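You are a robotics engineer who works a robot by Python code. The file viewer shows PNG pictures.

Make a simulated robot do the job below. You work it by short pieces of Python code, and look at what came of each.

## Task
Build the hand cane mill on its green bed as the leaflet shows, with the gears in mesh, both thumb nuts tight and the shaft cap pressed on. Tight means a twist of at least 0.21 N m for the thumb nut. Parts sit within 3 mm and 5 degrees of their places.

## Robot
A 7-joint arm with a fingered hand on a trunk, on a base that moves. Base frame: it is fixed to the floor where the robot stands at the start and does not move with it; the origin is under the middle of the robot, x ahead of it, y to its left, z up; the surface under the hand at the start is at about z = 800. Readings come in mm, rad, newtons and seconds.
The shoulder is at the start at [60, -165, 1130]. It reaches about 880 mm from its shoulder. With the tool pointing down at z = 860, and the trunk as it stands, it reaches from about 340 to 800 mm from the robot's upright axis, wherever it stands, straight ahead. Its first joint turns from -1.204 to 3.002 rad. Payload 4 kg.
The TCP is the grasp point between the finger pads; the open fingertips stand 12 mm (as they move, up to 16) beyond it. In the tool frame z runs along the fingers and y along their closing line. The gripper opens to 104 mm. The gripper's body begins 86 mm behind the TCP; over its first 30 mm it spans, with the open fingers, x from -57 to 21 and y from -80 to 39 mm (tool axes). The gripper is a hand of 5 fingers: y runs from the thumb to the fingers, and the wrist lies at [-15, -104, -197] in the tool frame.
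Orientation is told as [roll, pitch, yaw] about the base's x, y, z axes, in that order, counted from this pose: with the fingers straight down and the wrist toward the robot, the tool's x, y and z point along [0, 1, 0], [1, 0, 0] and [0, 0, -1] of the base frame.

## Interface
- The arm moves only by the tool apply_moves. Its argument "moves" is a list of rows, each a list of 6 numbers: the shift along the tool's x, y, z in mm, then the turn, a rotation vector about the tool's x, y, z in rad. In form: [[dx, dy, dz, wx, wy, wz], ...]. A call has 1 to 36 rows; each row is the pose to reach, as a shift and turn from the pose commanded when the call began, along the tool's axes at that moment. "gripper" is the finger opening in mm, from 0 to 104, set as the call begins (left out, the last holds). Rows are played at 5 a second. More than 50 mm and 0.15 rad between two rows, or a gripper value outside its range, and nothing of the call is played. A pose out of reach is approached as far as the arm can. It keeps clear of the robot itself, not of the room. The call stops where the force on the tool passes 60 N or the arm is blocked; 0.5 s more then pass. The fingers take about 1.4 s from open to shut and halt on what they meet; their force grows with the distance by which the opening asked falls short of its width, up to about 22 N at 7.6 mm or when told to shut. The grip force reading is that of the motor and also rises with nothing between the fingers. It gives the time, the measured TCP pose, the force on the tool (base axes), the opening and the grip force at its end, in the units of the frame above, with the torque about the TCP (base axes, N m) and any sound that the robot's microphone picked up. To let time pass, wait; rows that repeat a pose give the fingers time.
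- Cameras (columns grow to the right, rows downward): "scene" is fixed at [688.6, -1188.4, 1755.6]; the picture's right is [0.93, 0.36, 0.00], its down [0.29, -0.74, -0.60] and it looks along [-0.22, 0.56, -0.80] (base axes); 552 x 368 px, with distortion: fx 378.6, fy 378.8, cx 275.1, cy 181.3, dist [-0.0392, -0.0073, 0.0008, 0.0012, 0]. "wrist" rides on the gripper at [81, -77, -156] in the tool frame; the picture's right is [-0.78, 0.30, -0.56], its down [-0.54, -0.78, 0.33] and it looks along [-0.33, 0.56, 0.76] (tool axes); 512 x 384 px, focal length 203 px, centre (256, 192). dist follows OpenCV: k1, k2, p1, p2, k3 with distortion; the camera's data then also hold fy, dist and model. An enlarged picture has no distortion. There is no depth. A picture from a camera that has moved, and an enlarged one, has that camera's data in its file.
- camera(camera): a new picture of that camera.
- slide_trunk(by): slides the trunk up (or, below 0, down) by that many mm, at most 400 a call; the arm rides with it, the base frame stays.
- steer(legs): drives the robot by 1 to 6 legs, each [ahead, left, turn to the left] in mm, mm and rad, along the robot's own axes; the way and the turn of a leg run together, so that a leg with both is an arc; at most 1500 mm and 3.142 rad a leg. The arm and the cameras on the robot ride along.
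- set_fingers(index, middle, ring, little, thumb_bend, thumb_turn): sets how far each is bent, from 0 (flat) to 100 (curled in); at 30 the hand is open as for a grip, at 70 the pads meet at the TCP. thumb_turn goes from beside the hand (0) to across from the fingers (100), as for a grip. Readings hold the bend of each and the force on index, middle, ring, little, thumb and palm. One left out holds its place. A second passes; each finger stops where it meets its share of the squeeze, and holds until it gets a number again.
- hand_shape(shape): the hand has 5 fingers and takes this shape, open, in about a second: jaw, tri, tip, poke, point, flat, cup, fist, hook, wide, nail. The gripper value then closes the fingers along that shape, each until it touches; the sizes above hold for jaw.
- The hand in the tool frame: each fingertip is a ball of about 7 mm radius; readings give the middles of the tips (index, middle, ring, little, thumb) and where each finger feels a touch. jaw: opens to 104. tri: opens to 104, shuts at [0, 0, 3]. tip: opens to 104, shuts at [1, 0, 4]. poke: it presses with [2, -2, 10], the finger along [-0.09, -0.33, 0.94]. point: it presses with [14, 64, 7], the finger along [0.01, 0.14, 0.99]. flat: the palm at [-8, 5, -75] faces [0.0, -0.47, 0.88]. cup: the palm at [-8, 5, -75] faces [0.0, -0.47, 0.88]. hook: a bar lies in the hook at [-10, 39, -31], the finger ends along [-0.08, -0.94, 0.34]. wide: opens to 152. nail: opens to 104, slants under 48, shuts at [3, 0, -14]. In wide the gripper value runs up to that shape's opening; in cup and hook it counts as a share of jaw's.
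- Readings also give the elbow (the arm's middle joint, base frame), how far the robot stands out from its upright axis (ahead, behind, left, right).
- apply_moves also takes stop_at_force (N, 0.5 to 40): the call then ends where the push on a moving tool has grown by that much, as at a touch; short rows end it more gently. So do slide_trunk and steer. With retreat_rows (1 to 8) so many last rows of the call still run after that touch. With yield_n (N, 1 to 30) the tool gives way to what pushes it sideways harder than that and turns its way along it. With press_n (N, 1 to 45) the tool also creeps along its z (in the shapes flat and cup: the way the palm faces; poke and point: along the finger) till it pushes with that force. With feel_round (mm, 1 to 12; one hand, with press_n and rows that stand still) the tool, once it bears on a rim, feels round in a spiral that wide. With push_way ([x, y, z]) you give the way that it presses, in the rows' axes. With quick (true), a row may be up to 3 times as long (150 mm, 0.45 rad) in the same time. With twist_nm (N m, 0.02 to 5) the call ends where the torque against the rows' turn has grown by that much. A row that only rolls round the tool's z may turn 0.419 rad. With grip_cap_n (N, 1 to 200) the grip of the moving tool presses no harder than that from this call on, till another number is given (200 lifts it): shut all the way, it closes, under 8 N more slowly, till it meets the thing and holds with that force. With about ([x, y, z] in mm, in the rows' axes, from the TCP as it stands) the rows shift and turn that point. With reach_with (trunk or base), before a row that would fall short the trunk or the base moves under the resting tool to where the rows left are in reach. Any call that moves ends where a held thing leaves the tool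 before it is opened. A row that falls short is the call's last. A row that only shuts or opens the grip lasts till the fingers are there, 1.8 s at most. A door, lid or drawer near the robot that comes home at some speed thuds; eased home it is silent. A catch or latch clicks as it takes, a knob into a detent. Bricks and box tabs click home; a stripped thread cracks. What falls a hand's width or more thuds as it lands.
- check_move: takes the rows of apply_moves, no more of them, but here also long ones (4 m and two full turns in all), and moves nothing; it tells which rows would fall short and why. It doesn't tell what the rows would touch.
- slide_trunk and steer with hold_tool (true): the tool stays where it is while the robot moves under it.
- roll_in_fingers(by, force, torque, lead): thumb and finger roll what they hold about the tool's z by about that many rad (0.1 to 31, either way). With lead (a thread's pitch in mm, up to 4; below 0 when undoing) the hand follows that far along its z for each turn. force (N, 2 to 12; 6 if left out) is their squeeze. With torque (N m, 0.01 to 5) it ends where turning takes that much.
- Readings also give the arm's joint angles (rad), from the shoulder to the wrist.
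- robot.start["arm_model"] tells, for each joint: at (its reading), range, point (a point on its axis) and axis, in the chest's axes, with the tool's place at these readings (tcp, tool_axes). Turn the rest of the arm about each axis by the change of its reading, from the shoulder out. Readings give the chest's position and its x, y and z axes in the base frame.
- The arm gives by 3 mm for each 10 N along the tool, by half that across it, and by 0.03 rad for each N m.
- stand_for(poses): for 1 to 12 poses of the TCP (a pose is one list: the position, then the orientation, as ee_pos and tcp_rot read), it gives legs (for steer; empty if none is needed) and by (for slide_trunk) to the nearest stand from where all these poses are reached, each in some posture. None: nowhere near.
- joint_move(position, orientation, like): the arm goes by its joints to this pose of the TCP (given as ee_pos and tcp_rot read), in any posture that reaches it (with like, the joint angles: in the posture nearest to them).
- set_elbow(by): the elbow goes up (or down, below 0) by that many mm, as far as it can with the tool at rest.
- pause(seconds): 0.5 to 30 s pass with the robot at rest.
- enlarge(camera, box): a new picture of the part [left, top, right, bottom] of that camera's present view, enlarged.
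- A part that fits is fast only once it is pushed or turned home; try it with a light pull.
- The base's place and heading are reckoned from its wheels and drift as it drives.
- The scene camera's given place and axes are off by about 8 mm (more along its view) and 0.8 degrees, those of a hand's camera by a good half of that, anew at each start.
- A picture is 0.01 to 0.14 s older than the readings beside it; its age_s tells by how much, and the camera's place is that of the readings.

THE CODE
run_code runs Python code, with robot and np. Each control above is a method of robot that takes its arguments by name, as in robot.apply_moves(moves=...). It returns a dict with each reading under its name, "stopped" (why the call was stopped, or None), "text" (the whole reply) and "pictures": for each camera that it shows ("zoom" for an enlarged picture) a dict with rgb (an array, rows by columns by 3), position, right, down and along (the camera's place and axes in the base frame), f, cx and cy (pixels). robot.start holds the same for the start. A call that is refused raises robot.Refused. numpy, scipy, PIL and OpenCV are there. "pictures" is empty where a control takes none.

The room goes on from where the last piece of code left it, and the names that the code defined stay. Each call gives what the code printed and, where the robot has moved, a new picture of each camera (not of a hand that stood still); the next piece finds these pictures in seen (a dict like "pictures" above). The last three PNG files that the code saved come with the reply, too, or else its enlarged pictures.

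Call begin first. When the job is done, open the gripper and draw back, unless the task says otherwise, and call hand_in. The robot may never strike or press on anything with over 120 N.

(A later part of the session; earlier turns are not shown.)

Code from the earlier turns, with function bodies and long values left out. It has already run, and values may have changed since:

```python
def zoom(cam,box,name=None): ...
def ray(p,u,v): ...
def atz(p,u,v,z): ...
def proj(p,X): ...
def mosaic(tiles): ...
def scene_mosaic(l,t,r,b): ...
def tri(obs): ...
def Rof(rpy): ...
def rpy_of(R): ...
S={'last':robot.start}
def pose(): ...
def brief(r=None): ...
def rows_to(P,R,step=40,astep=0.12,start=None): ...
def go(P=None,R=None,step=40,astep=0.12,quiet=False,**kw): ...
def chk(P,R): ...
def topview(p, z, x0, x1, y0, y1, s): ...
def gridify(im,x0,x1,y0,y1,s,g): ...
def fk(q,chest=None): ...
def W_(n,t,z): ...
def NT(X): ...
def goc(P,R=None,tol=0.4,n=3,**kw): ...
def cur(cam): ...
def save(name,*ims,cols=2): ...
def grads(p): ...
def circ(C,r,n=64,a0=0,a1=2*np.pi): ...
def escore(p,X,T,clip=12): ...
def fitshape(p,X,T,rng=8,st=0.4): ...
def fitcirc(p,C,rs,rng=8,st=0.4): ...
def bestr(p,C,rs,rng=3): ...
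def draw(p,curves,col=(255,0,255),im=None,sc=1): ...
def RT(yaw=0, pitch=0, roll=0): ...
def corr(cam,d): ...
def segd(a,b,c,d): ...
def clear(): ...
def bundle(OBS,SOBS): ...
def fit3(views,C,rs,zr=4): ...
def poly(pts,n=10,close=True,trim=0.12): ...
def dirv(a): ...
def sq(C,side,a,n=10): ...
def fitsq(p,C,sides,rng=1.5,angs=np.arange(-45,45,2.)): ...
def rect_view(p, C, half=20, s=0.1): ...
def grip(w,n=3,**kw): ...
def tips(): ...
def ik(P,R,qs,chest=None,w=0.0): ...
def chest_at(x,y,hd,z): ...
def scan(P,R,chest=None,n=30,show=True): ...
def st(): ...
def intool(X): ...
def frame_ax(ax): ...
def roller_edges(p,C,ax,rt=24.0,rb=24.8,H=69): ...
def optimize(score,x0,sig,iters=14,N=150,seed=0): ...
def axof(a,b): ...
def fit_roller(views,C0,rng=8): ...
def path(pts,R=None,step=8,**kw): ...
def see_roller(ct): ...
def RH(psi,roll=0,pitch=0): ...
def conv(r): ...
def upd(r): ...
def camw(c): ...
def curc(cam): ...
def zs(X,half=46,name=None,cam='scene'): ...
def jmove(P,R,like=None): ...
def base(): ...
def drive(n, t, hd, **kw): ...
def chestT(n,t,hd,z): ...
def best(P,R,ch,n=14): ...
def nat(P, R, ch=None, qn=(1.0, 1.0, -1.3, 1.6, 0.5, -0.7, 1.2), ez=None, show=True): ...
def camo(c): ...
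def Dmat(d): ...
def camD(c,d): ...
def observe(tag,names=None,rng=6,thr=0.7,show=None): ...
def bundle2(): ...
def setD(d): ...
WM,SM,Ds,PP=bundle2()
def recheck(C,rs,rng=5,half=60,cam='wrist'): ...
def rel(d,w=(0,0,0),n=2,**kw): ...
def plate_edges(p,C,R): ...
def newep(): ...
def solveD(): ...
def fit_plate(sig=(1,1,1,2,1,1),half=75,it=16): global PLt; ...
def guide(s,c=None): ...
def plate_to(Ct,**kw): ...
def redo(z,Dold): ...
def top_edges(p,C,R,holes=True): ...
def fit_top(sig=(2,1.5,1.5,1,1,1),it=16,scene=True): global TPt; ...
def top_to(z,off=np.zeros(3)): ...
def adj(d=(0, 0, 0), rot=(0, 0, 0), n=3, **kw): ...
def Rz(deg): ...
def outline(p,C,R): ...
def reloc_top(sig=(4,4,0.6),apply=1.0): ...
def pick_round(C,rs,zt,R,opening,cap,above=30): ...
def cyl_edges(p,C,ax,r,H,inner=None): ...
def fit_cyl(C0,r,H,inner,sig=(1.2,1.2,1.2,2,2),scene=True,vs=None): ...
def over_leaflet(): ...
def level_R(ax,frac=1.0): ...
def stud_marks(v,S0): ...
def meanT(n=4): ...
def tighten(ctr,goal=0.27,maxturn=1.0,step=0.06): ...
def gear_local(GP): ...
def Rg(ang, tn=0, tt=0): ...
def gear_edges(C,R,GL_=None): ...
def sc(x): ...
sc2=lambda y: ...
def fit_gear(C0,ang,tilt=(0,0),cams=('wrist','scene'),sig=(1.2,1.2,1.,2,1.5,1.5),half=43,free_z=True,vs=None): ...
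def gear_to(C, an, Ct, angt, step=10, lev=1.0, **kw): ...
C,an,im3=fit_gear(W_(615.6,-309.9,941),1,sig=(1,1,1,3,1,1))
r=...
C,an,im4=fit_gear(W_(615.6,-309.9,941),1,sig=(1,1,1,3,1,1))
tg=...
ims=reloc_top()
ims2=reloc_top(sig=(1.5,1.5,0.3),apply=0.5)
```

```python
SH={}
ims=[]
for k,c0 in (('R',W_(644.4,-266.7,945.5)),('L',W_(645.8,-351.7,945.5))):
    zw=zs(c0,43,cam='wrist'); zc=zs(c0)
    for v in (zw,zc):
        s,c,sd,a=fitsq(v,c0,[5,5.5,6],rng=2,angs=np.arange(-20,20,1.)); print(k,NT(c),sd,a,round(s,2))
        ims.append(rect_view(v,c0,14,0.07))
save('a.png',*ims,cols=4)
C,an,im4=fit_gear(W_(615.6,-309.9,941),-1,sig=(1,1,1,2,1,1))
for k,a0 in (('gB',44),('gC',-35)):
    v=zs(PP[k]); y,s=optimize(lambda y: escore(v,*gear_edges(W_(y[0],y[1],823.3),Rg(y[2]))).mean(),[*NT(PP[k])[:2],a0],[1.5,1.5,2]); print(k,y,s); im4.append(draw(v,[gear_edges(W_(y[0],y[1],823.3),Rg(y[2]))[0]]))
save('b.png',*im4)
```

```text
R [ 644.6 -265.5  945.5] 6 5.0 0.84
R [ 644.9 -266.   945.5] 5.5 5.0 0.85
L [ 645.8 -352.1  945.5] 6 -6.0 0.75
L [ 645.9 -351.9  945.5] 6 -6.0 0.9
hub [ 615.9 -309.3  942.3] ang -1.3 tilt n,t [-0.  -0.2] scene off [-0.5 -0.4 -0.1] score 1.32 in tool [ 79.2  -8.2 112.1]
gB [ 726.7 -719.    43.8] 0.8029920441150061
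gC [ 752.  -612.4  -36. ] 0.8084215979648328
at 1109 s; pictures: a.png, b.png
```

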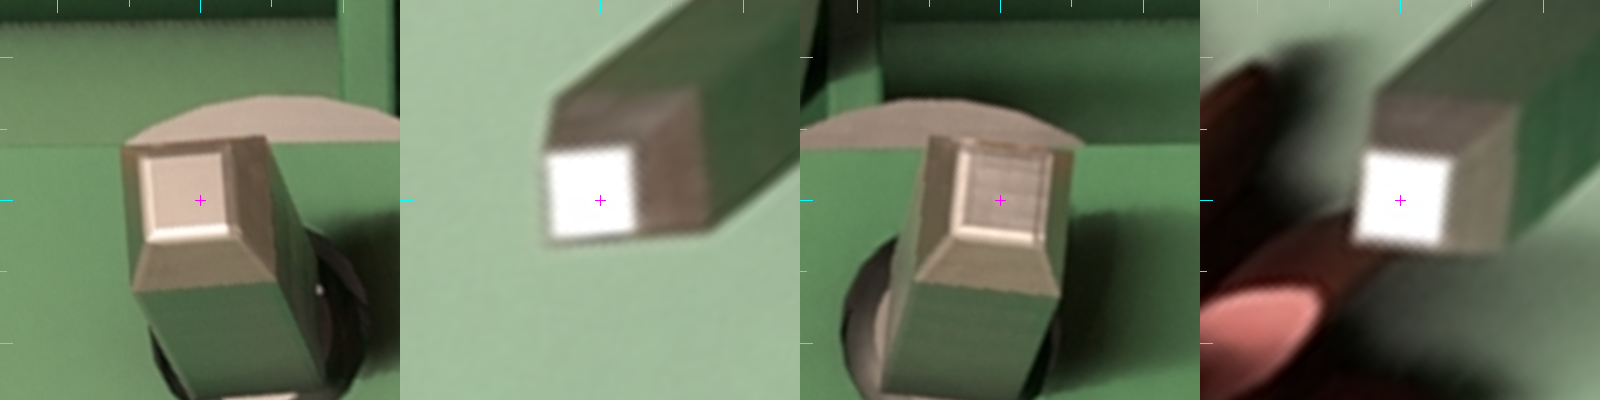

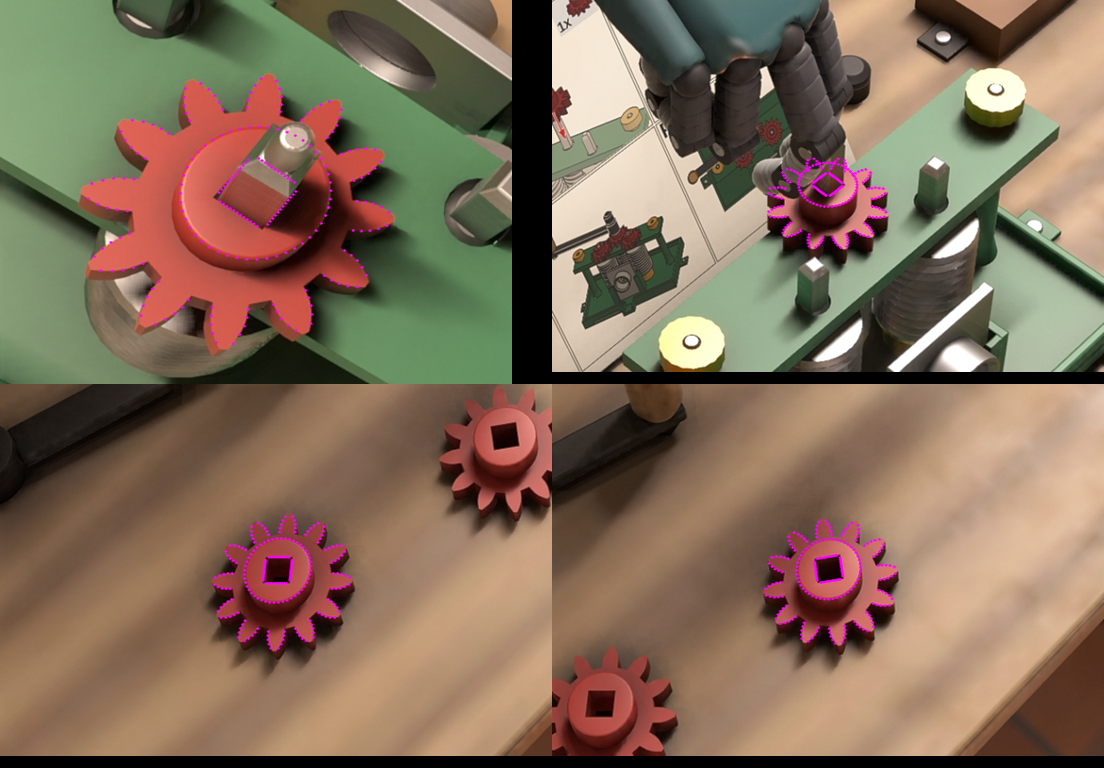

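```python
SH['R']=W_(644.8,-265.9,945.5); SH['L']=W_(645.9,-351.9,945.5)
gC=W_(752,-612.4,823.3); R=RH(-32)
path([W_(700,-520,1040),W_(750,-610,930)],R,step=25,gripper=38); st()
goc(np.r_[(gC-R@[-0.3,0.5,0])[:2],850],R,tol=0.8,step=20); st(); upd(robot.pause(seconds=0.5))
C,an,ims=fit_gear(gC,-36); save('a.png',*ims)
```

```text
t 1113.5 pos [471.4, -846.7, 930.9] rot [-0.007, 0.003, -0.9342] F [0.5, -0.1, 0.1] T [0.03, 0.01, 0.02] w 38.3 gf 0.1 ff [0.1, 0.0, 0.1, 0.0, 0.1, 0.0] stop None
q [1.114, 0.859, -1.642, 1.319, 0.632, -1.065, 1.693] {'fore': 213, 'upper': 251, 'cam': 276, 'elbow': array([ 435., -751., 1283.]), 'chest': 1386.9} []
t 1116.8 pos [472.2, -847.9, 849.8] rot [-0.001, -0.001, -0.9332] F [0.0, -0.7, 0.2] T [-0.01, 0.01, 0.0] w 38.3 gf 0.2 ff [0.1, 0.0, 0.0, 0.0, 0.1, 0.0] stop None
q [0.986, 0.726, -1.655, 1.07, 0.562, -0.899, 1.749] {'fore': 168, 'upper': 198, 'cam': 272, 'elbow': array([ 436., -715., 1236.]), 'chest': 1387.4} []
hub [ 752.9 -613.   824.1] ang -35.8 tilt n,t [-0.4  0.2] scene off [-0.6  0.4  0.2] score 1.01 in tool [ 1.1  0.5 25.7]
at 1117 s; pictures: scene, wrist, a.png
```

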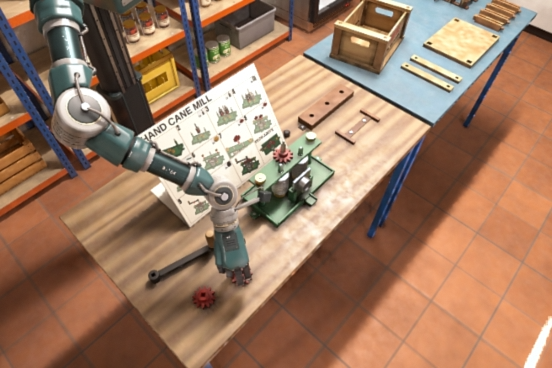

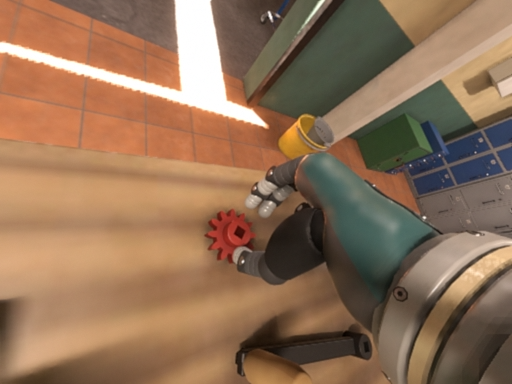

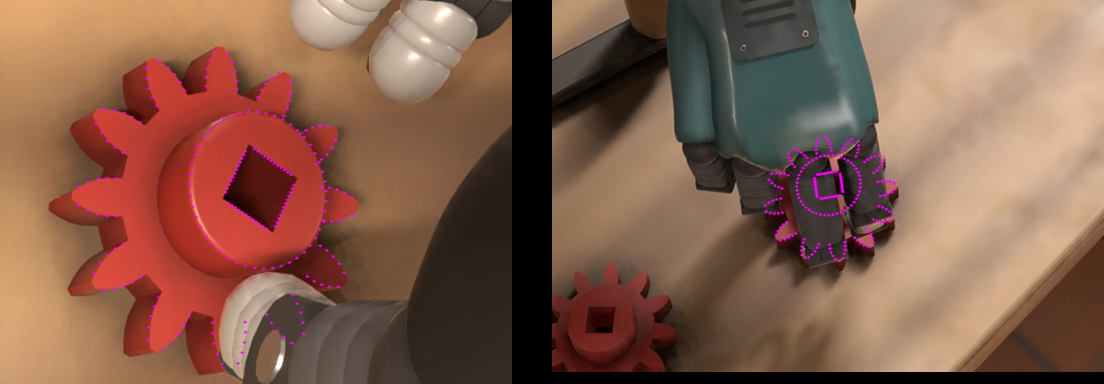

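```python
def gear_pick(C,ang,R):
    P=np.r_[(C-R@[-0.3,0.5,0])[:2],824.3]
    goc(P,R,tol=0.8,stop_at_force=3); 
    es=[]
    for i in range(2):
        upd(robot.pause(seconds=0.5)); C,an,ims=fit_gear(C,ang,cams=('wrist',)); es.append(intool(C))
    e=np.mean(es,0)-[-0.3,0.3,0.3]; print('corr',e)
    if np.abs(e).max()>4: save('a.png',*ims); return None
    if np.abs(e).max()>0.6: rel(list(e*0.85))
    r=grip(0,6,grip_cap_n=12); print(r['fingertips'])
    p,Rc=pose(); C,an,im2=fit_gear(p+Rc@[-0.3,-1,0],ang,sig=(1.2,1.2,1,3,3,3),cams=('wrist',)); save('a.png',*ims,*im2); return C,an
out=gear_pick(C,-36,R)
```

```text
t 1120.4 pos [471.0, -847.3, 823.8] rot [-0.004, 0.0, -0.9322] F [-0.1, -0.1, -0.6] T [0.03, 0.04, 0.03] w 38.3 gf 0.0 ff [0.0, 0.1, 0.1, 0.0, 0.0, 0.1] stop None
hub [ 751.8 -613.   821.9] ang -36.0 tilt n,t [0.  0.2] scene off [-0.  -0.1 -0.1] score 0.63 in tool [0.9 0.9 2.1]
hub [ 752.  -613.2  821.6] ang -36.0 tilt n,t [0.1 0.2] scene off [ 0. -0.  0.] score 0.63 in tool [0.8 1.1 2.4]
corr [1.2 0.7 1.9]
t 1122.1 pos [472.4, -847.7, 822.9] rot [-0.004, 0.0, -0.9322] F [0.1, -0.6, -0.2] T [0.02, 0.0, 0.02] w 38.3 gf 0.0 ff [0.1, 0.0, 0.0, 0.1, 0.0, 0.0] stop None
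t 1124.1 pos [472.5, -847.9, 823.3] rot [-0.006, 0.001, -0.9332] F [-1.3, 0.0, 2.0] T [0.0, -0.01, -0.04] w 21.8 gf 12.1 ff [4.4, 5.3, 0.0, 0.0, 10.1, 0.0] stop None
[[9.0, 17.0, 4.0], [-8.8, 17.2, 4.0], [-25.4, -5.0, -63.8], [-37.0, -6.1, -70.0], [0.3, -18.8, 2.2]]
hub [ 751.8 -614.   822.2] ang -34.3 tilt n,t [0.3 0.1] scene off [0.1 0.1 0.1] score 0.59 in tool [-0.5 -0.1  1.1]
at 1124 s; pictures: scene, wrist, a.png
```

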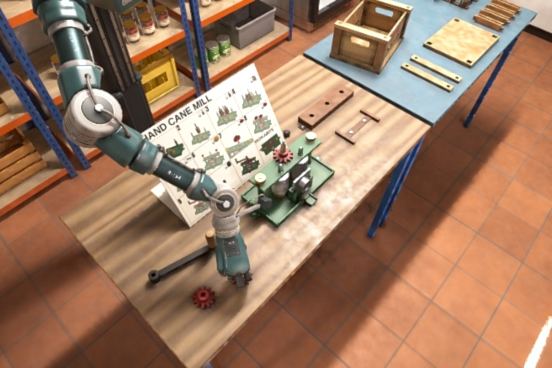

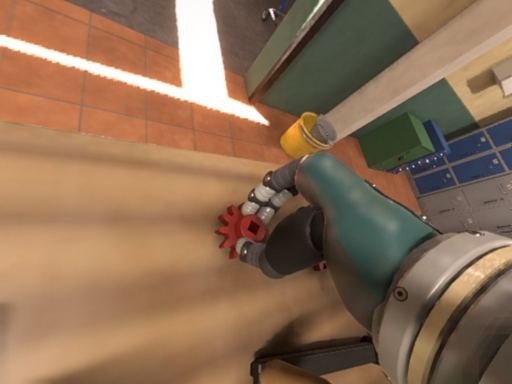

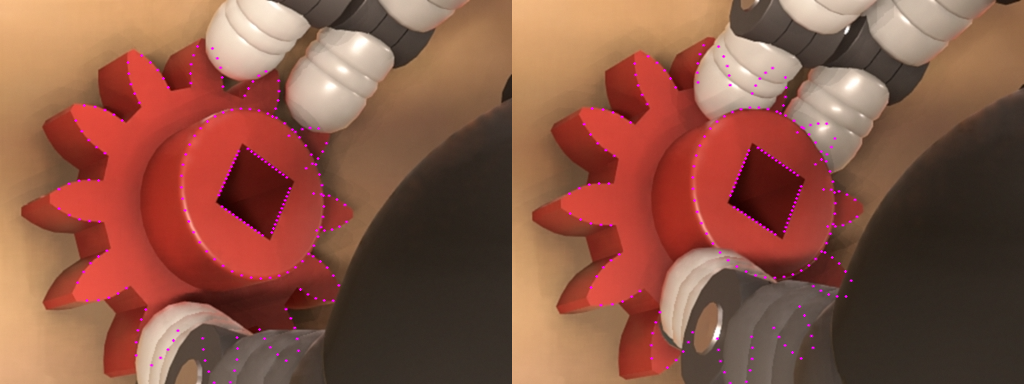

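```python
go(pose()[0]+[0,0,25],step=6); r=upd(robot.pause(seconds=2.5)); brief(r); print(r['fingertips'],r['touch'])
p,Rc=pose(); C,an,ims=fit_gear(p+Rc@[-0.3,-0.3,0.5],-35,sig=(1.2,1.2,1,3,3,3)); save('a.png',*ims)
```

```text
t 1125.5 pos [472.6, -845.5, 848.0] rot [-0.006, 0.0, -0.9322] F [0.0, -0.1, -3.0] T [-0.01, 0.02, -0.01] w 20.8 gf 12.1 ff [4.4, 6.6, 0.0, 0.0, 10.0, 0.1] stop None
t 1128.0 pos [472.6, -845.5, 847.7] rot [-0.006, 0.002, -0.9322] F [0.0, -0.3, -1.4] T [0.02, 0.02, 0.01] w 21.3 gf 11.8 ff [4.5, 6.9, 0.0, 0.0, 10.3, 0.2] stop None
[[7.6, 16.6, 3.9], [-8.8, 17.2, 4.0], [-25.3, -3.6, -64.2], [-37.1, -5.1, -71.2], [-0.4, -17.9, 3.5]] [[6.1, 12.0, 3.9], [-6.4, 13.7, 3.9], None, None, [0.1, -12.6, 3.6]]
hub [ 751.2 -612.4  846. ] ang -33.8 tilt n,t [-0.6 -1.2] scene off [0.  0.3 0.2] score 0.82 in tool [-1.   0.5  1.7]
at 1128 s; pictures: scene, wrist, a.png
```

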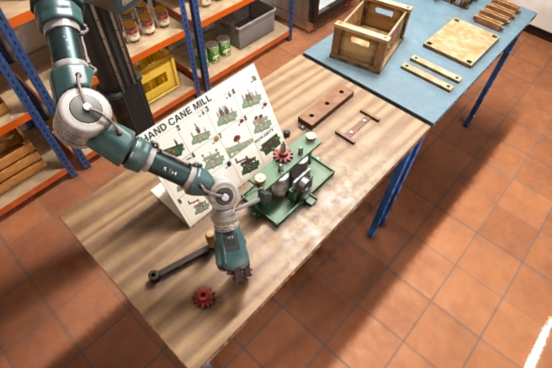

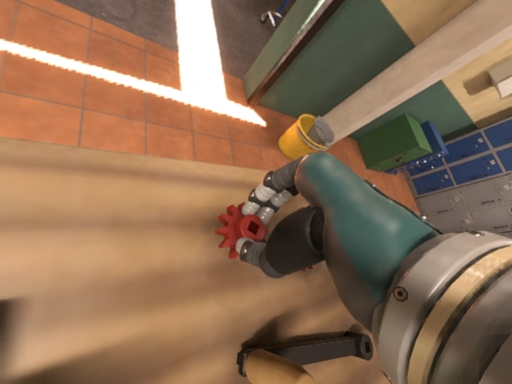

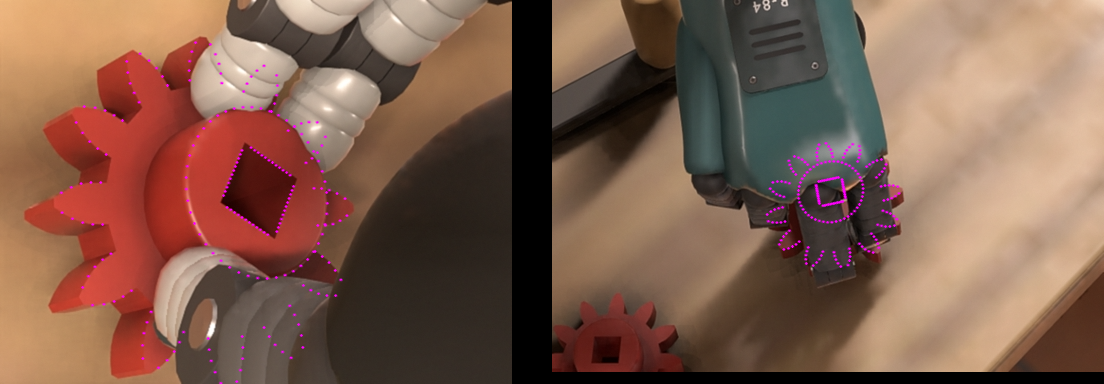

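```python
path([W_(745,-610,930),W_(715,-560,1010)],RH(-15),step=16); st()
path([W_(690,-400,1035),W_(660,-275,1035)],RH(7),step=16); st(); upd(robot.pause(seconds=0.5))
p,Rc=pose(); C,an,ims=fit_gear(p+Rc@[-0.3,-0.3,1],5,sig=(1.2,1.2,1,3,3,3))
gear_to(C,an,SH['R']+[0,0,45],6.5,tol=1.0); st(); upd(robot.pause(seconds=0.5))
C,an,im2=fit_gear(SH['R']+[0,0,45],6.5); save('a.png',*ims,*im2)
```

```text
t 1132.0 pos [456.6, -785.3, 1008.3] rot [0.0, 0.004, -0.6462] F [-0.5, 0.2, -1.2] T [0.0, 0.0, 0.01] w 21.8 gf 11.8 ff [4.3, 7.0, 0.1, 0.1, 10.1, 0.0] stop None
q [1.222, 0.99, -1.634, 1.663, 0.646, -1.117, 1.524] {'fore': 235, 'upper': 287, 'cam': 262, 'elbow': array([ 425., -782., 1316.]), 'chest': 1387.8} []
t 1137.9 pos [512.0, -499.3, 1036.5] rot [-0.003, -0.003, -0.2552] F [0.1, 0.7, -0.8] T [0.0, 0.0, 0.04] w 21.1 gf 11.7 ff [3.5, 6.7, 0.1, 0.0, 10.3, 0.0] stop None
q [1.3, 0.429, -1.658, 1.581, 0.654, -1.271, 1.489] {'fore': 237, 'upper': 251, 'cam': 223, 'elbow': array([ 498., -610., 1302.]), 'chest': 1387.5} []
hub [ 662.1 -274.6 1036.2] ang 4.7 tilt n,t [-0.2  1.5] scene off [-0.7 -0.5 -0. ] score 1.05 in tool [0.2 2.  0.4]
t 1141.7 pos [499.8, -485.6, 992.3] rot [0.017, 0.0, -0.2202] F [0.4, -0.4, -1.6] T [0.01, 0.0, -0.01] w 20.1 gf 11.7 ff [4.6, 6.8, 0.0, 0.0, 10.0, 0.0] stop None
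q [1.218, 0.408, -1.686, 1.553, 0.569, -1.199, 1.529] {'fore': 197, 'upper': 227, 'cam': 187, 'elbow': array([ 490., -604., 1275.]), 'chest': 1388.2} []
hub [ 644.8 -265.8  990.9] ang 6.2 tilt n,t [0.8 0.6] scene off [0.1 0.1 0. ] score 0.98 in tool [0.7 1.3 1.6]
at 1142 s; pictures: scene, wrist, a.png
```

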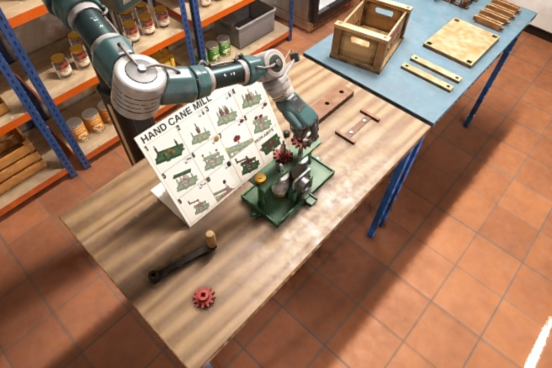

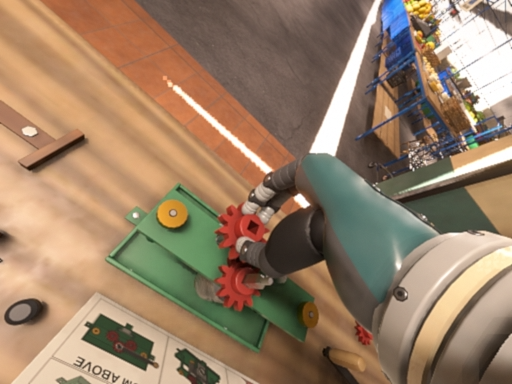

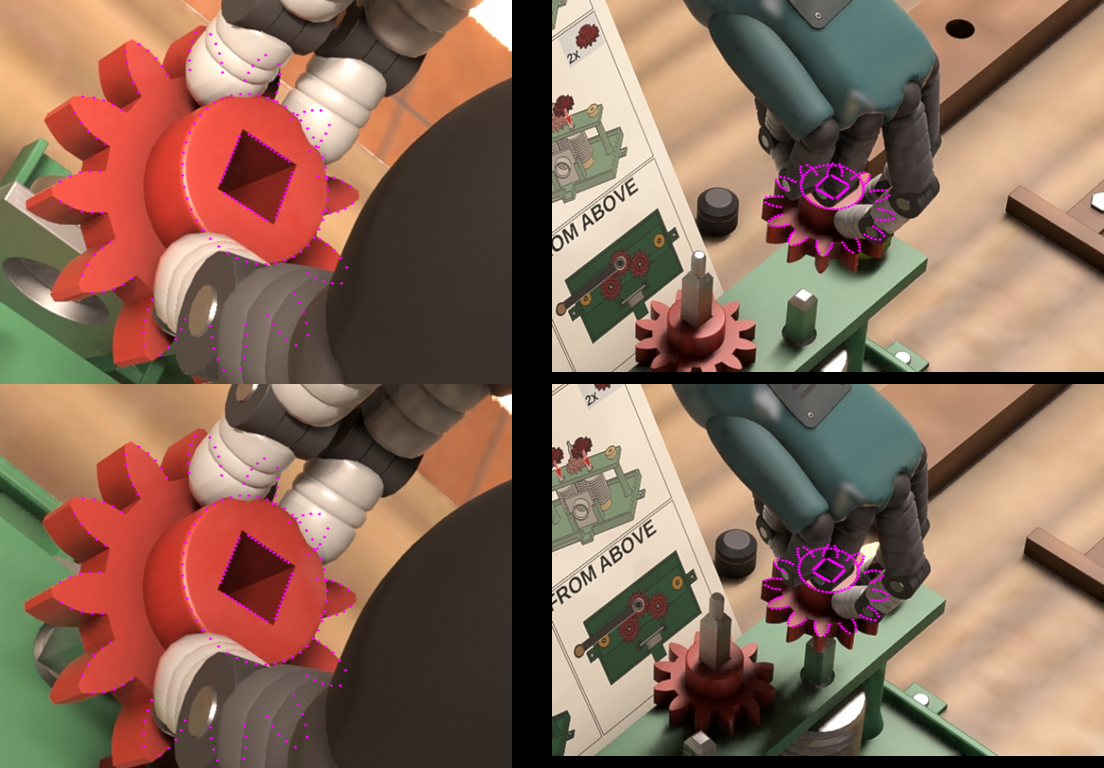

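```python
adj((0.2,0.1,-19),n=6,stop_at_force=3.5); upd(robot.pause(seconds=0.5))
C,an,ims=fit_gear(SH['R']+[0,0,26],6.5)
e=NT(SH['R']-C)
if np.abs(e[:2]).max()<3:
    if np.abs(e[:2]).max()>0.7: adj((e[0]*0.8,e[1]*0.8,0))
    r=adj((0,0,954.5-C[2]),(0,0,6.5-an[0]),n=9,stop_at_force=3.5); st(); r=upd(robot.pause(seconds=0.5)); brief(r)
    p,Rc=pose(); C,an,im2=fit_gear(p+Rc@[0,0.5,1],6.5)
    Cc,ac,im3=fit_gear(W_(615.6,-309.7,942),-1.3,sig=(1,1,1,2,1,1))
    save('a.png',*im2,*im3)
```

```text
t 1144.1 pos [502.4, -484.7, 972.6] rot [0.02, -0.0, -0.2212] F [-1.0, 0.4, -2.2] T [-0.01, 0.0, -0.01] w 20.1 gf 12.3 ff [4.4, 7.3, 0.1, 0.0, 10.2, 0.0] stop None
hub [ 646.8 -266.3  972.2] ang 7.4 tilt n,t [ 0.8 -0.2] scene off [-0.7 -0.1  0.3] score 1.00 in tool [-0.7  2.5  0.4]
t 1145.5 pos [499.6, -483.8, 973.1] rot [0.02, -0.0, -0.2212] F [0.4, 1.1, -1.2] T [0.01, 0.02, 0.0] w 20.1 gf 12.0 ff [4.3, 7.3, 0.0, 0.0, 10.2, 0.0] stop None
t 1147.8 pos [498.5, -485.1, 955.9] rot [0.02, 0.003, -0.2372] F [1.0, 0.0, -1.1] T [0.04, 0.0, -0.04] w 20.2 gf 12.3 ff [4.6, 7.7, 0.1, 0.1, 9.9, 0.0] stop None
q [1.152, 0.379, -1.693, 1.477, 0.511, -1.155, 1.553] {'fore': 177, 'upper': 207, 'cam': 175, 'elbow': array([ 483., -596., 1255.]), 'chest': 1388.2} []
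t 1148.3 pos [498.5, -485.2, 955.8] rot [0.02, 0.003, -0.2372] F [0.4, -0.2, -1.7] T [0.02, -0.01, 0.01] w 20.2 gf 12.3 ff [4.6, 7.5, 0.0, 0.0, 9.8, 0.1] stop None
hub [ 644.9 -265.5  952.3] ang 5.9 tilt n,t [0.6 0.7] scene off [-0.4  0.1  0.3] score 1.01 in tool [1.  2.7 3.5]
hub [ 615.6 -308.5  940.8] ang -1.3 tilt n,t [-0.2  0.2] scene off [-0.7 -0.1  0.2] score 1.02 in tool [-37.7 -32.3  14.3]
at 1148 s; pictures: scene, wrist, a.png
```

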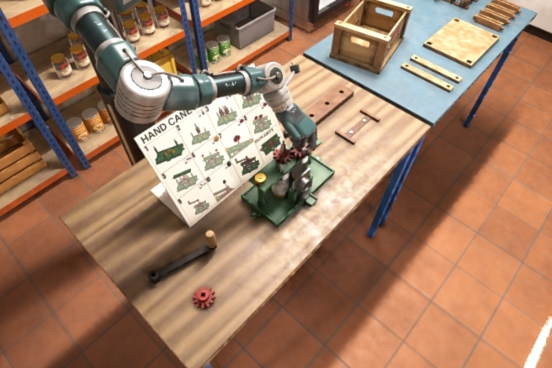

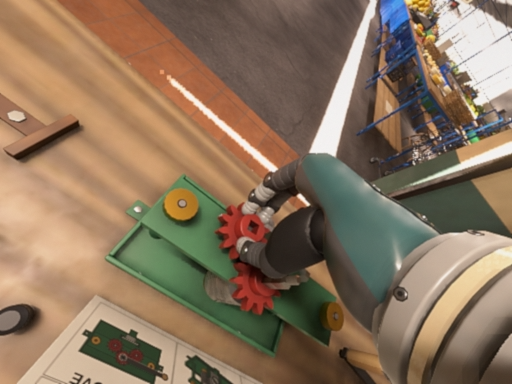

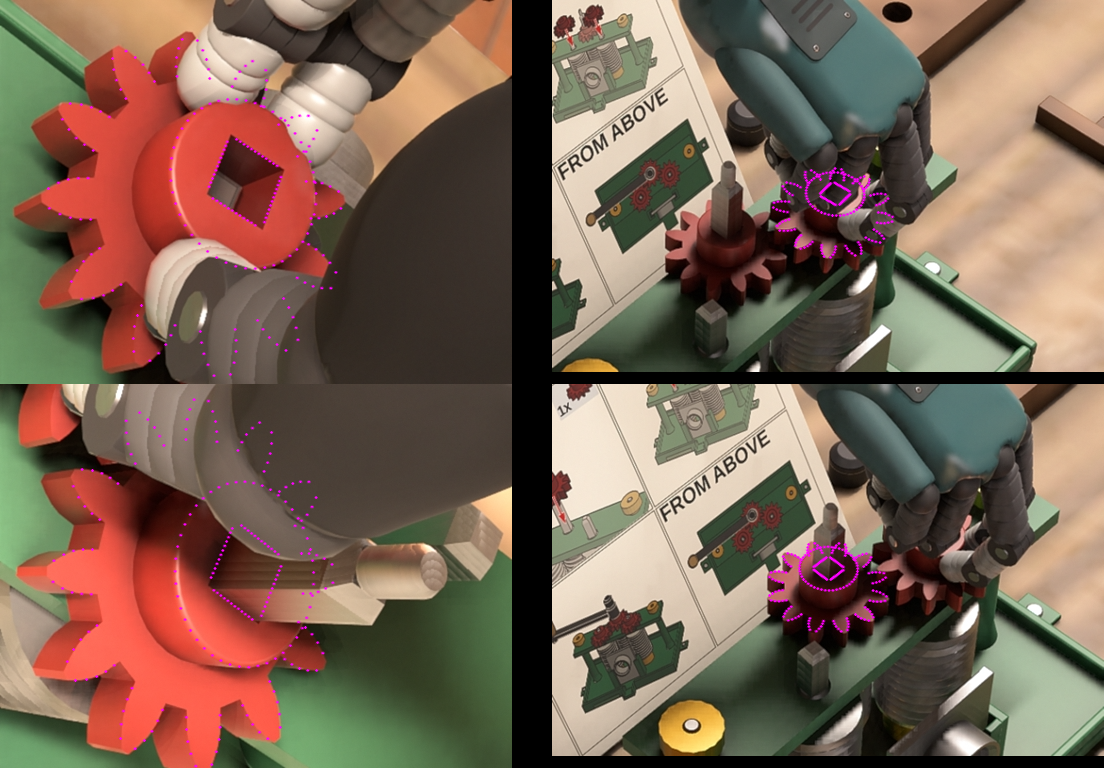

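```python
adj((0.3,0,0),(0,0,2),n=2)
r=adj((0,0,-15),n=12,stop_at_force=4); st(); r=upd(robot.pause(seconds=0.5)); brief(r)
p,Rc=pose(); C,an,im2=fit_gear(p+Rc@[0,1.5,1.5],7.5); save('a.png',*im2)
```

```text
t 1149.0 pos [499.2, -484.1, 954.9] rot [0.023, 0.004, -0.2072] F [0.3, -0.7, -1.6] T [0.01, -0.05, 0.02] w 21.3 gf 12.3 ff [4.5, 8.2, 0.0, 0.0, 10.3, 0.0] stop None
t 1152.2 pos [500.5, -484.1, 942.5] rot [0.023, 0.004, -0.2072] F [-0.6, -0.5, 0.8] T [0.01, 0.0, -0.01] w 21.2 gf 12.4 ff [4.4, 8.0, 0.1, 0.0, 11.5, 0.0] stop stopped in row 13: the force on the tool changed by as much as was asked; the commanded pose now lies on the row's line, as far along as the tool got
q [1.145, 0.375, -1.714, 1.449, 0.508, -1.103, 1.541] {'fore': 172, 'upper': 202, 'cam': 172, 'elbow': array([ 479., -597., 1252.]), 'chest': 1388.9} []
t 1152.7 pos [500.7, -484.2, 942.5] rot [0.023, 0.004, -0.2072] F [-1.0, 0.3, -0.1] T [-0.01, 0.01, 0.01] w 21.2 gf 12.1 ff [4.6, 7.9, 0.1, 0.0, 11.5, 0.0] stop None
hub [ 646.  -265.4  942. ] ang 8.3 tilt n,t [0.3 0.6] scene off [-1.  -0.5 -0. ] score 1.00 in tool [-0.6  1.9  0.4]
at 1153 s; pictures: scene, wrist, a.png
```

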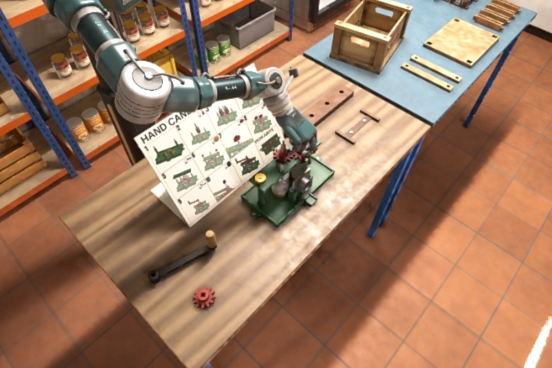

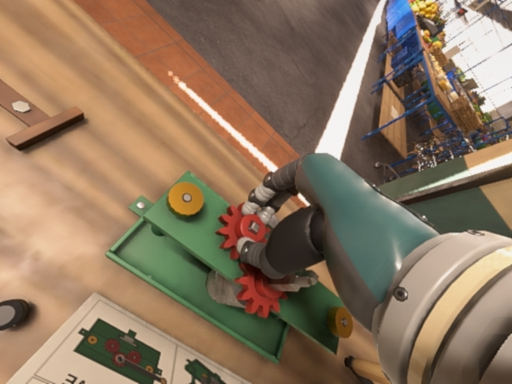

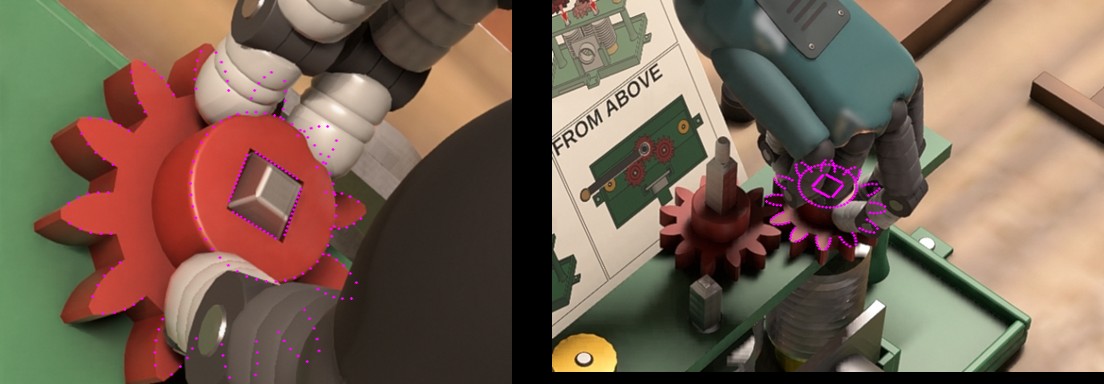

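```python
r=grip(35,5)
r=adj((0,0,25),n=5,stop_at_force=4)
if not r['stopped']:
    r=adj((0,0,70),n=6); path([W_(650,-385,1045)],RH(5),step=25); st()
upd(robot.pause(seconds=0.5))
C,an,im2=fit_gear(W_(645,-266,942),8,sig=(1,1,1,2,1,1)); Cc,ac,im3=fit_gear(W_(615.6,-309.7,942),-1.3,sig=(1,1,1,2,1,1))
zw=zs(W_(632,-305,930),60,cam='wrist')
save('a.png',*im2,*im3); save('b.png',rect_view(zw,W_(635,-305,928.5),75,0.15))
```

```text
t 1154.8 pos [500.3, -483.7, 942.3] rot [0.023, 0.004, -0.2072] F [1.0, 0.5, 0.5] T [0.03, 0.0, 0.01] w 34.7 gf 0.0 ff [0.8, 0.1, 0.1, 0.0, 0.0, 0.0] stop None
t 1156.3 pos [499.8, -485.1, 967.1] rot [0.023, 0.004, -0.2072] F [0.1, -0.1, 0.1] T [0.0, 0.01, -0.03] w 36.0 gf 0.1 ff [0.0, 0.0, 0.0, 0.1, 0.0, 0.0] stop None
t 1158.1 pos [499.7, -484.5, 1038.0] rot [0.023, 0.006, -0.2072] F [0.1, 0.1, 0.0] T [0.03, 0.02, 0.01] w 36.0 gf 0.1 ff [0.1, 0.0, 0.0, 0.0, 0.0, 0.1] stop None
t 1160.1 pos [462.1, -596.9, 1042.7] rot [0.009, -0.005, -0.2882] F [0.3, 0.3, -0.1] T [0.01, -0.02, 0.02] w 36.0 gf 0.0 ff [0.0, 0.0, 0.0, 0.0, 0.0, 0.1] stop None
q [1.285, 0.742, -1.653, 1.836, 0.621, -1.243, 1.489] {'fore': 232, 'upper': 264, 'cam': 221, 'elbow': array([ 469., -710., 1311.]), 'chest': 1388.2} []
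hub [ 645.5 -266.   942.7] ang 8.6 tilt n,t [ 0.3 -0. ] scene off [-0.5 -0.1  0.1] score 1.55 in tool [117.5   5.6 100.6]
hub [ 616.4 -309.5  942.7] ang -1.2 tilt n,t [ 0.1 -0.1] scene off [-0.2 -0.3 -0.2] score 1.21 in tool [ 76.8 -27.2 100.1]
at 1161 s; pictures: scene, wrist, a.png, b.png
```

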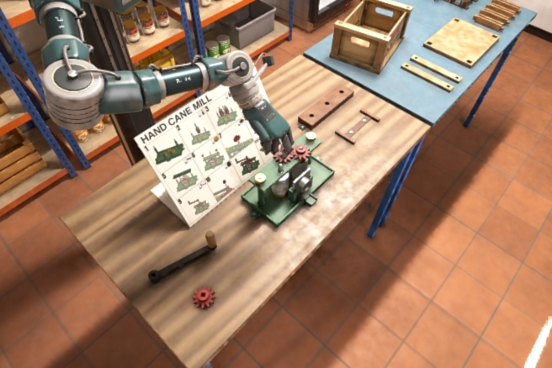

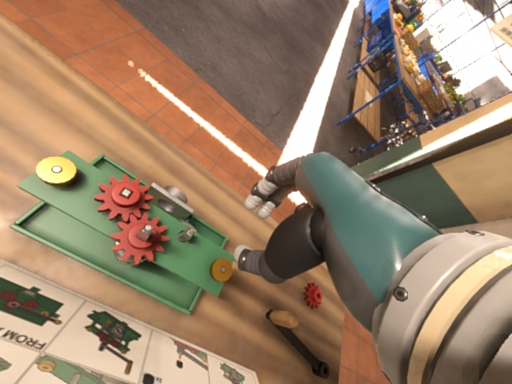

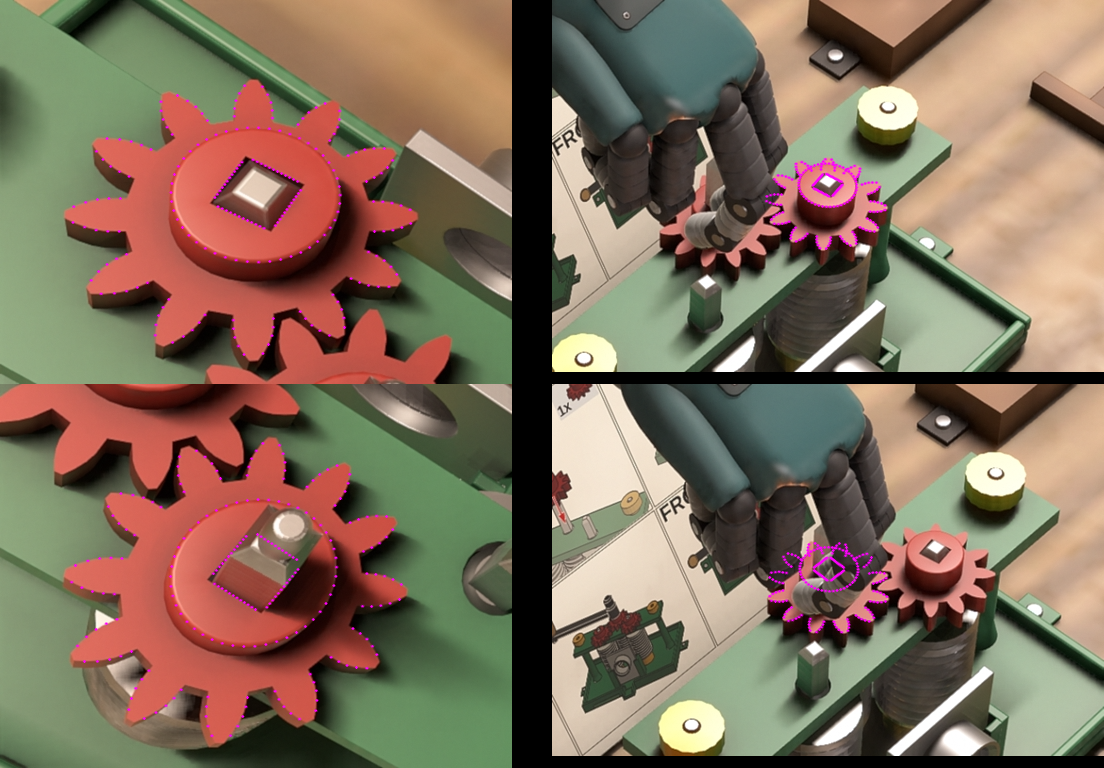

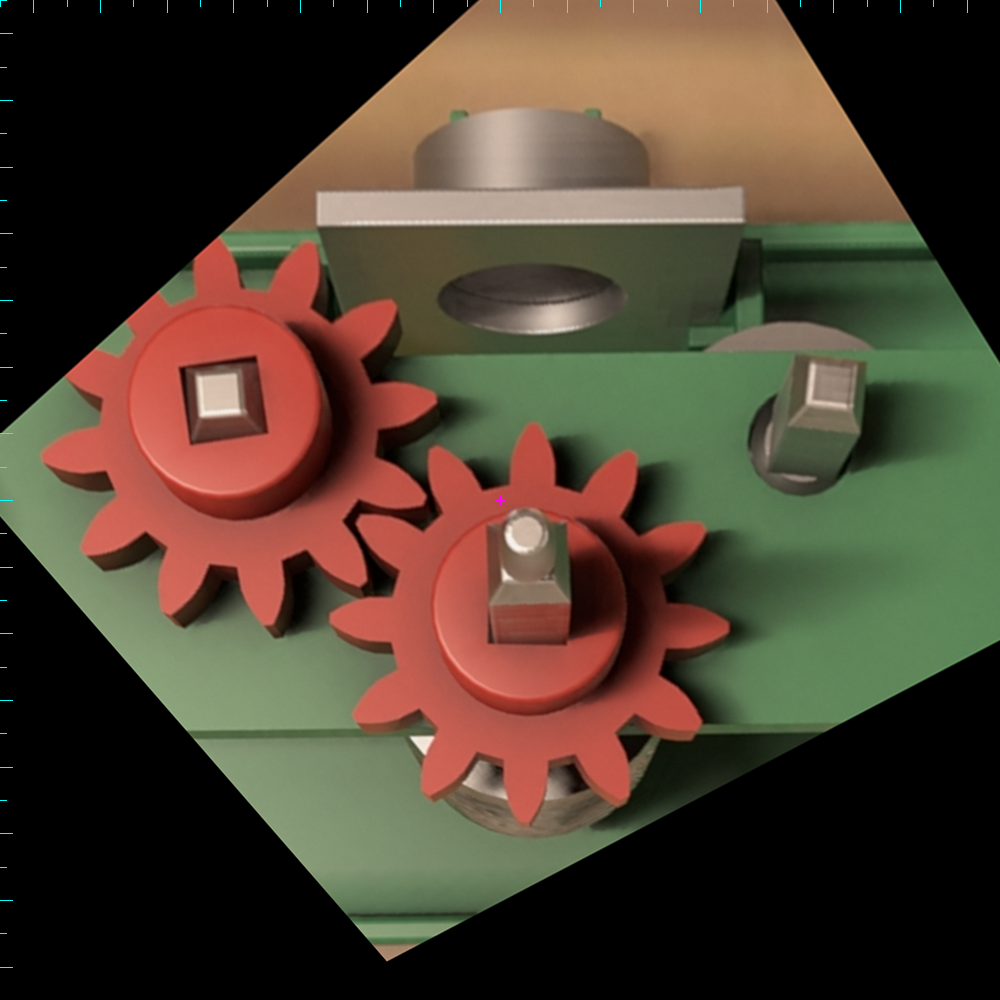

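```python
gB=W_(726.7,-719,823.3); R=RH(-28)
path([W_(700,-600,1030),W_(726,-715,930)],R,step=25,gripper=38); st()
goc(np.r_[(gB-R@[-0.3,0.5,0])[:2],850],R,tol=0.8,step=20); st(); upd(robot.pause(seconds=0.5))
C,an,ims=fit_gear(gB,43.8); save('a.png',*ims)
```

```text
t 1165.6 pos [410.0, -934.0, 932.7] rot [-0.005, -0.002, -0.8652] F [-0.5, 0.3, -1.0] T [-0.03, 0.0, 0.02] w 37.3 gf 0.1 ff [0.0, 0.0, 0.1, 0.1, 0.0, 0.1] stop None
q [1.089, 1.1, -1.672, 1.395, 0.632, -0.859, 1.585] {'fore': 228, 'upper': 291, 'cam': 257, 'elbow': array([ 391., -813., 1304.]), 'chest': 1385.7} []
t 1168.6 pos [408.6, -935.4, 849.6] rot [0.002, 0.005, -0.8622] F [0.0, -0.9, 0.7] T [-0.02, 0.01, -0.02] w 37.3 gf 0.1 ff [0.0, 0.1, 0.1, 0.0, 0.0, 0.0] stop None
q [0.944, 0.948, -1.681, 1.134, 0.562, -0.686, 1.665] {'fore': 193, 'upper': 248, 'cam': 253, 'elbow': array([ 402., -781., 1261.]), 'chest': 1389.1} []
hub [ 725.1 -719.7  822.1] ang 43.8 tilt n,t [0.  0.4] scene off [ 0.9  1.1 -0.4] score 1.02 in tool [-1.   0.8 27.7]
at 1169 s; pictures: scene, wrist, a.png
```

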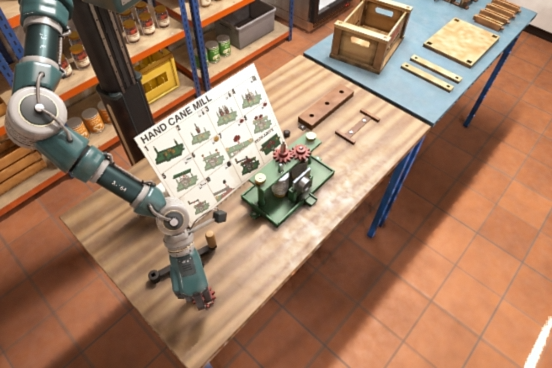

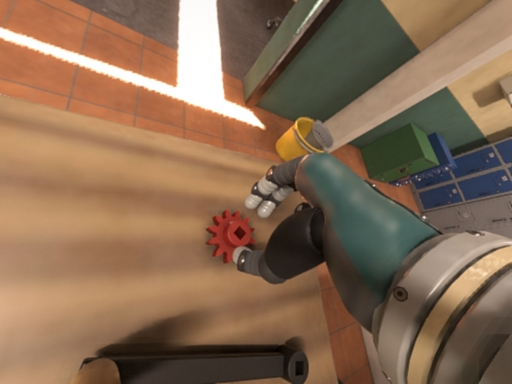

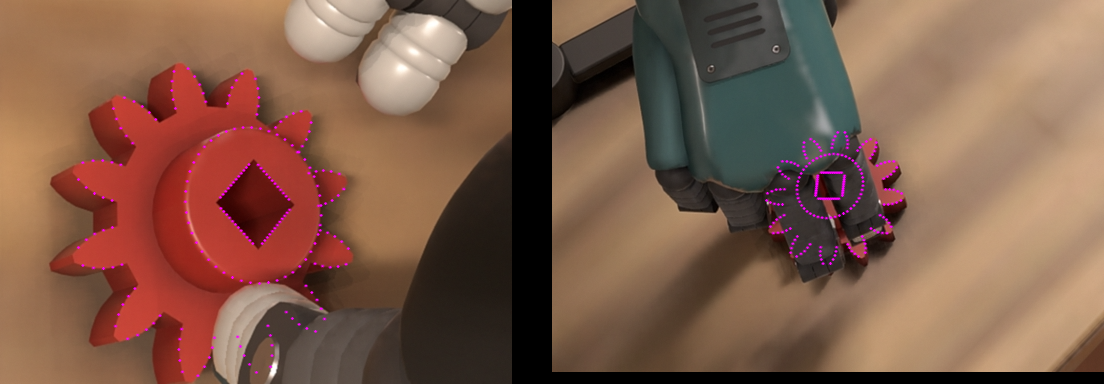

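```python
out=gear_pick(C,43.8,R)
```

```text
t 1172.4 pos [408.3, -935.3, 823.0] rot [-0.001, 0.0, -0.8692] F [-0.3, 1.0, 0.7] T [-0.02, -0.01, 0.01] w 37.3 gf 0.0 ff [0.0, 0.4, 0.0, 0.0, 0.0, 0.0] stop None
hub [ 725.7 -720.4  821.6] ang 43.9 tilt n,t [-0.2  0.1] scene off [-0. -0. -0.] score 0.60 in tool [-1.2  1.6  1.3]
hub [ 725.6 -720.3  821.8] ang 43.9 tilt n,t [-0.1  0.1] scene off [ 0.  0. -0.] score 0.60 in tool [-1.2  1.5  1.1]
corr [-0.9  1.3  0.9]
t 1174.1 pos [407.3, -938.7, 822.7] rot [-0.001, -0.002, -0.8692] F [0.4, -0.6, 1.8] T [-0.06, -0.01, 0.04] w 38.6 gf 0.1 ff [0.0, 1.6, 0.0, 0.0, 0.0, 0.1] stop None
t 1176.1 pos [407.0, -938.4, 822.6] rot [-0.001, 0.0, -0.8692] F [-0.8, 0.3, 2.9] T [-0.04, -0.01, 0.04] w 19.5 gf 12.1 ff [6.0, 7.3, 0.0, 0.0, 12.0, 0.0] stop None
[[9.2, 15.7, 4.0], [-9.1, 15.7, 3.7], [-25.7, -7.6, -63.1], [-36.9, -7.0, -67.6], [-0.7, -18.2, 2.6]]
hub [ 725.4 -719.8  821.6] ang 43.3 tilt n,t [-0.1 -0.1] scene off [0. 0. 0.] score 0.59 in tool [ 2.2 -0.4  1. ]
at 1176 s; pictures: scene, wrist, a.png
```

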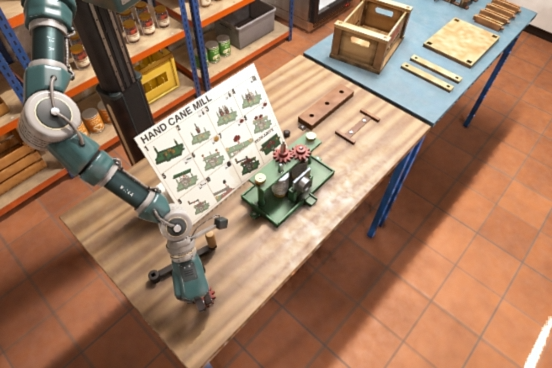

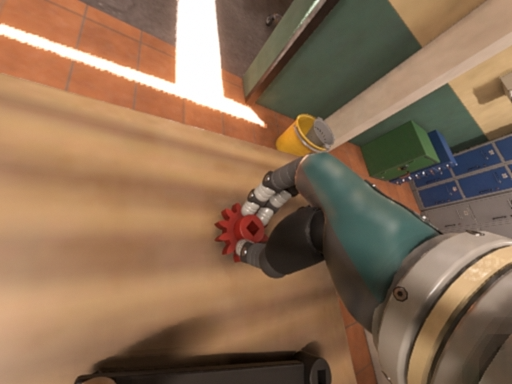

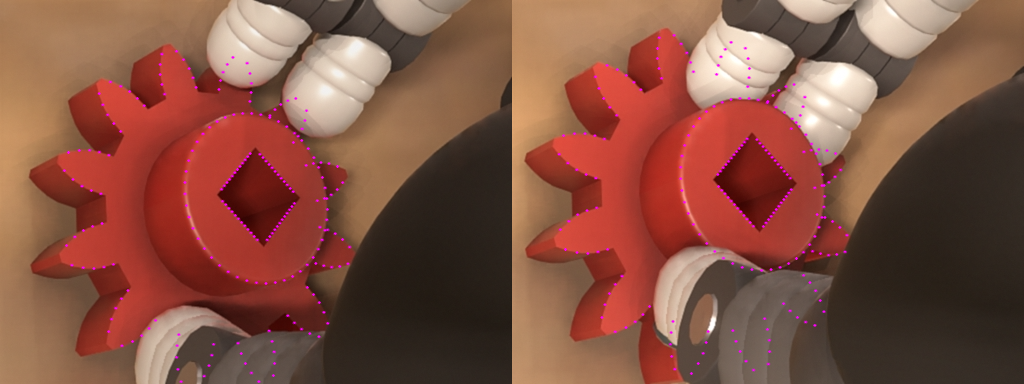

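```python
go(pose()[0]+[0,0,25],step=6); r=upd(robot.pause(seconds=2.5)); brief(r); print(r['fingertips'],r['touch'])
p,Rc=pose(); C,an,ims=fit_gear(p+Rc@[0.5,-0.3,0.5],43.3,sig=(1.2,1.2,1,3,3,3)); save('a.png',*ims)
```

```text
t 1177.5 pos [408.7, -936.9, 847.6] rot [-0.001, 0.0, -0.8692] F [-0.3, 0.4, -2.9] T [-0.03, 0.02, 0.01] w 18.7 gf 12.3 ff [5.4, 6.7, 0.0, 0.0, 11.0, 0.0] stop None
t 1180.0 pos [408.8, -936.8, 847.2] rot [-0.001, 0.0, -0.8692] F [-1.3, 0.4, -2.0] T [0.03, 0.04, -0.02] w 18.7 gf 12.2 ff [5.3, 6.9, 0.0, 0.1, 11.0, 0.0] stop None
[[8.4, 16.5, 3.7], [-9.1, 15.7, 3.7], [-24.7, -5.1, -64.2], [-37.2, -6.2, -70.2], [0.4, -18.5, 2.9]] [[5.7, 12.8, 3.7], [-7.5, 12.6, 4.2], None, None, [1.1, -13.6, 2.8]]
hub [ 728.3 -718.8  845.7] ang 40.6 tilt n,t [ 0.5 -0.7] scene off [-0.9  0.4  0.3] score 0.82 in tool [2.  1.8 1.5]
at 1180 s; pictures: scene, wrist, a.png
```

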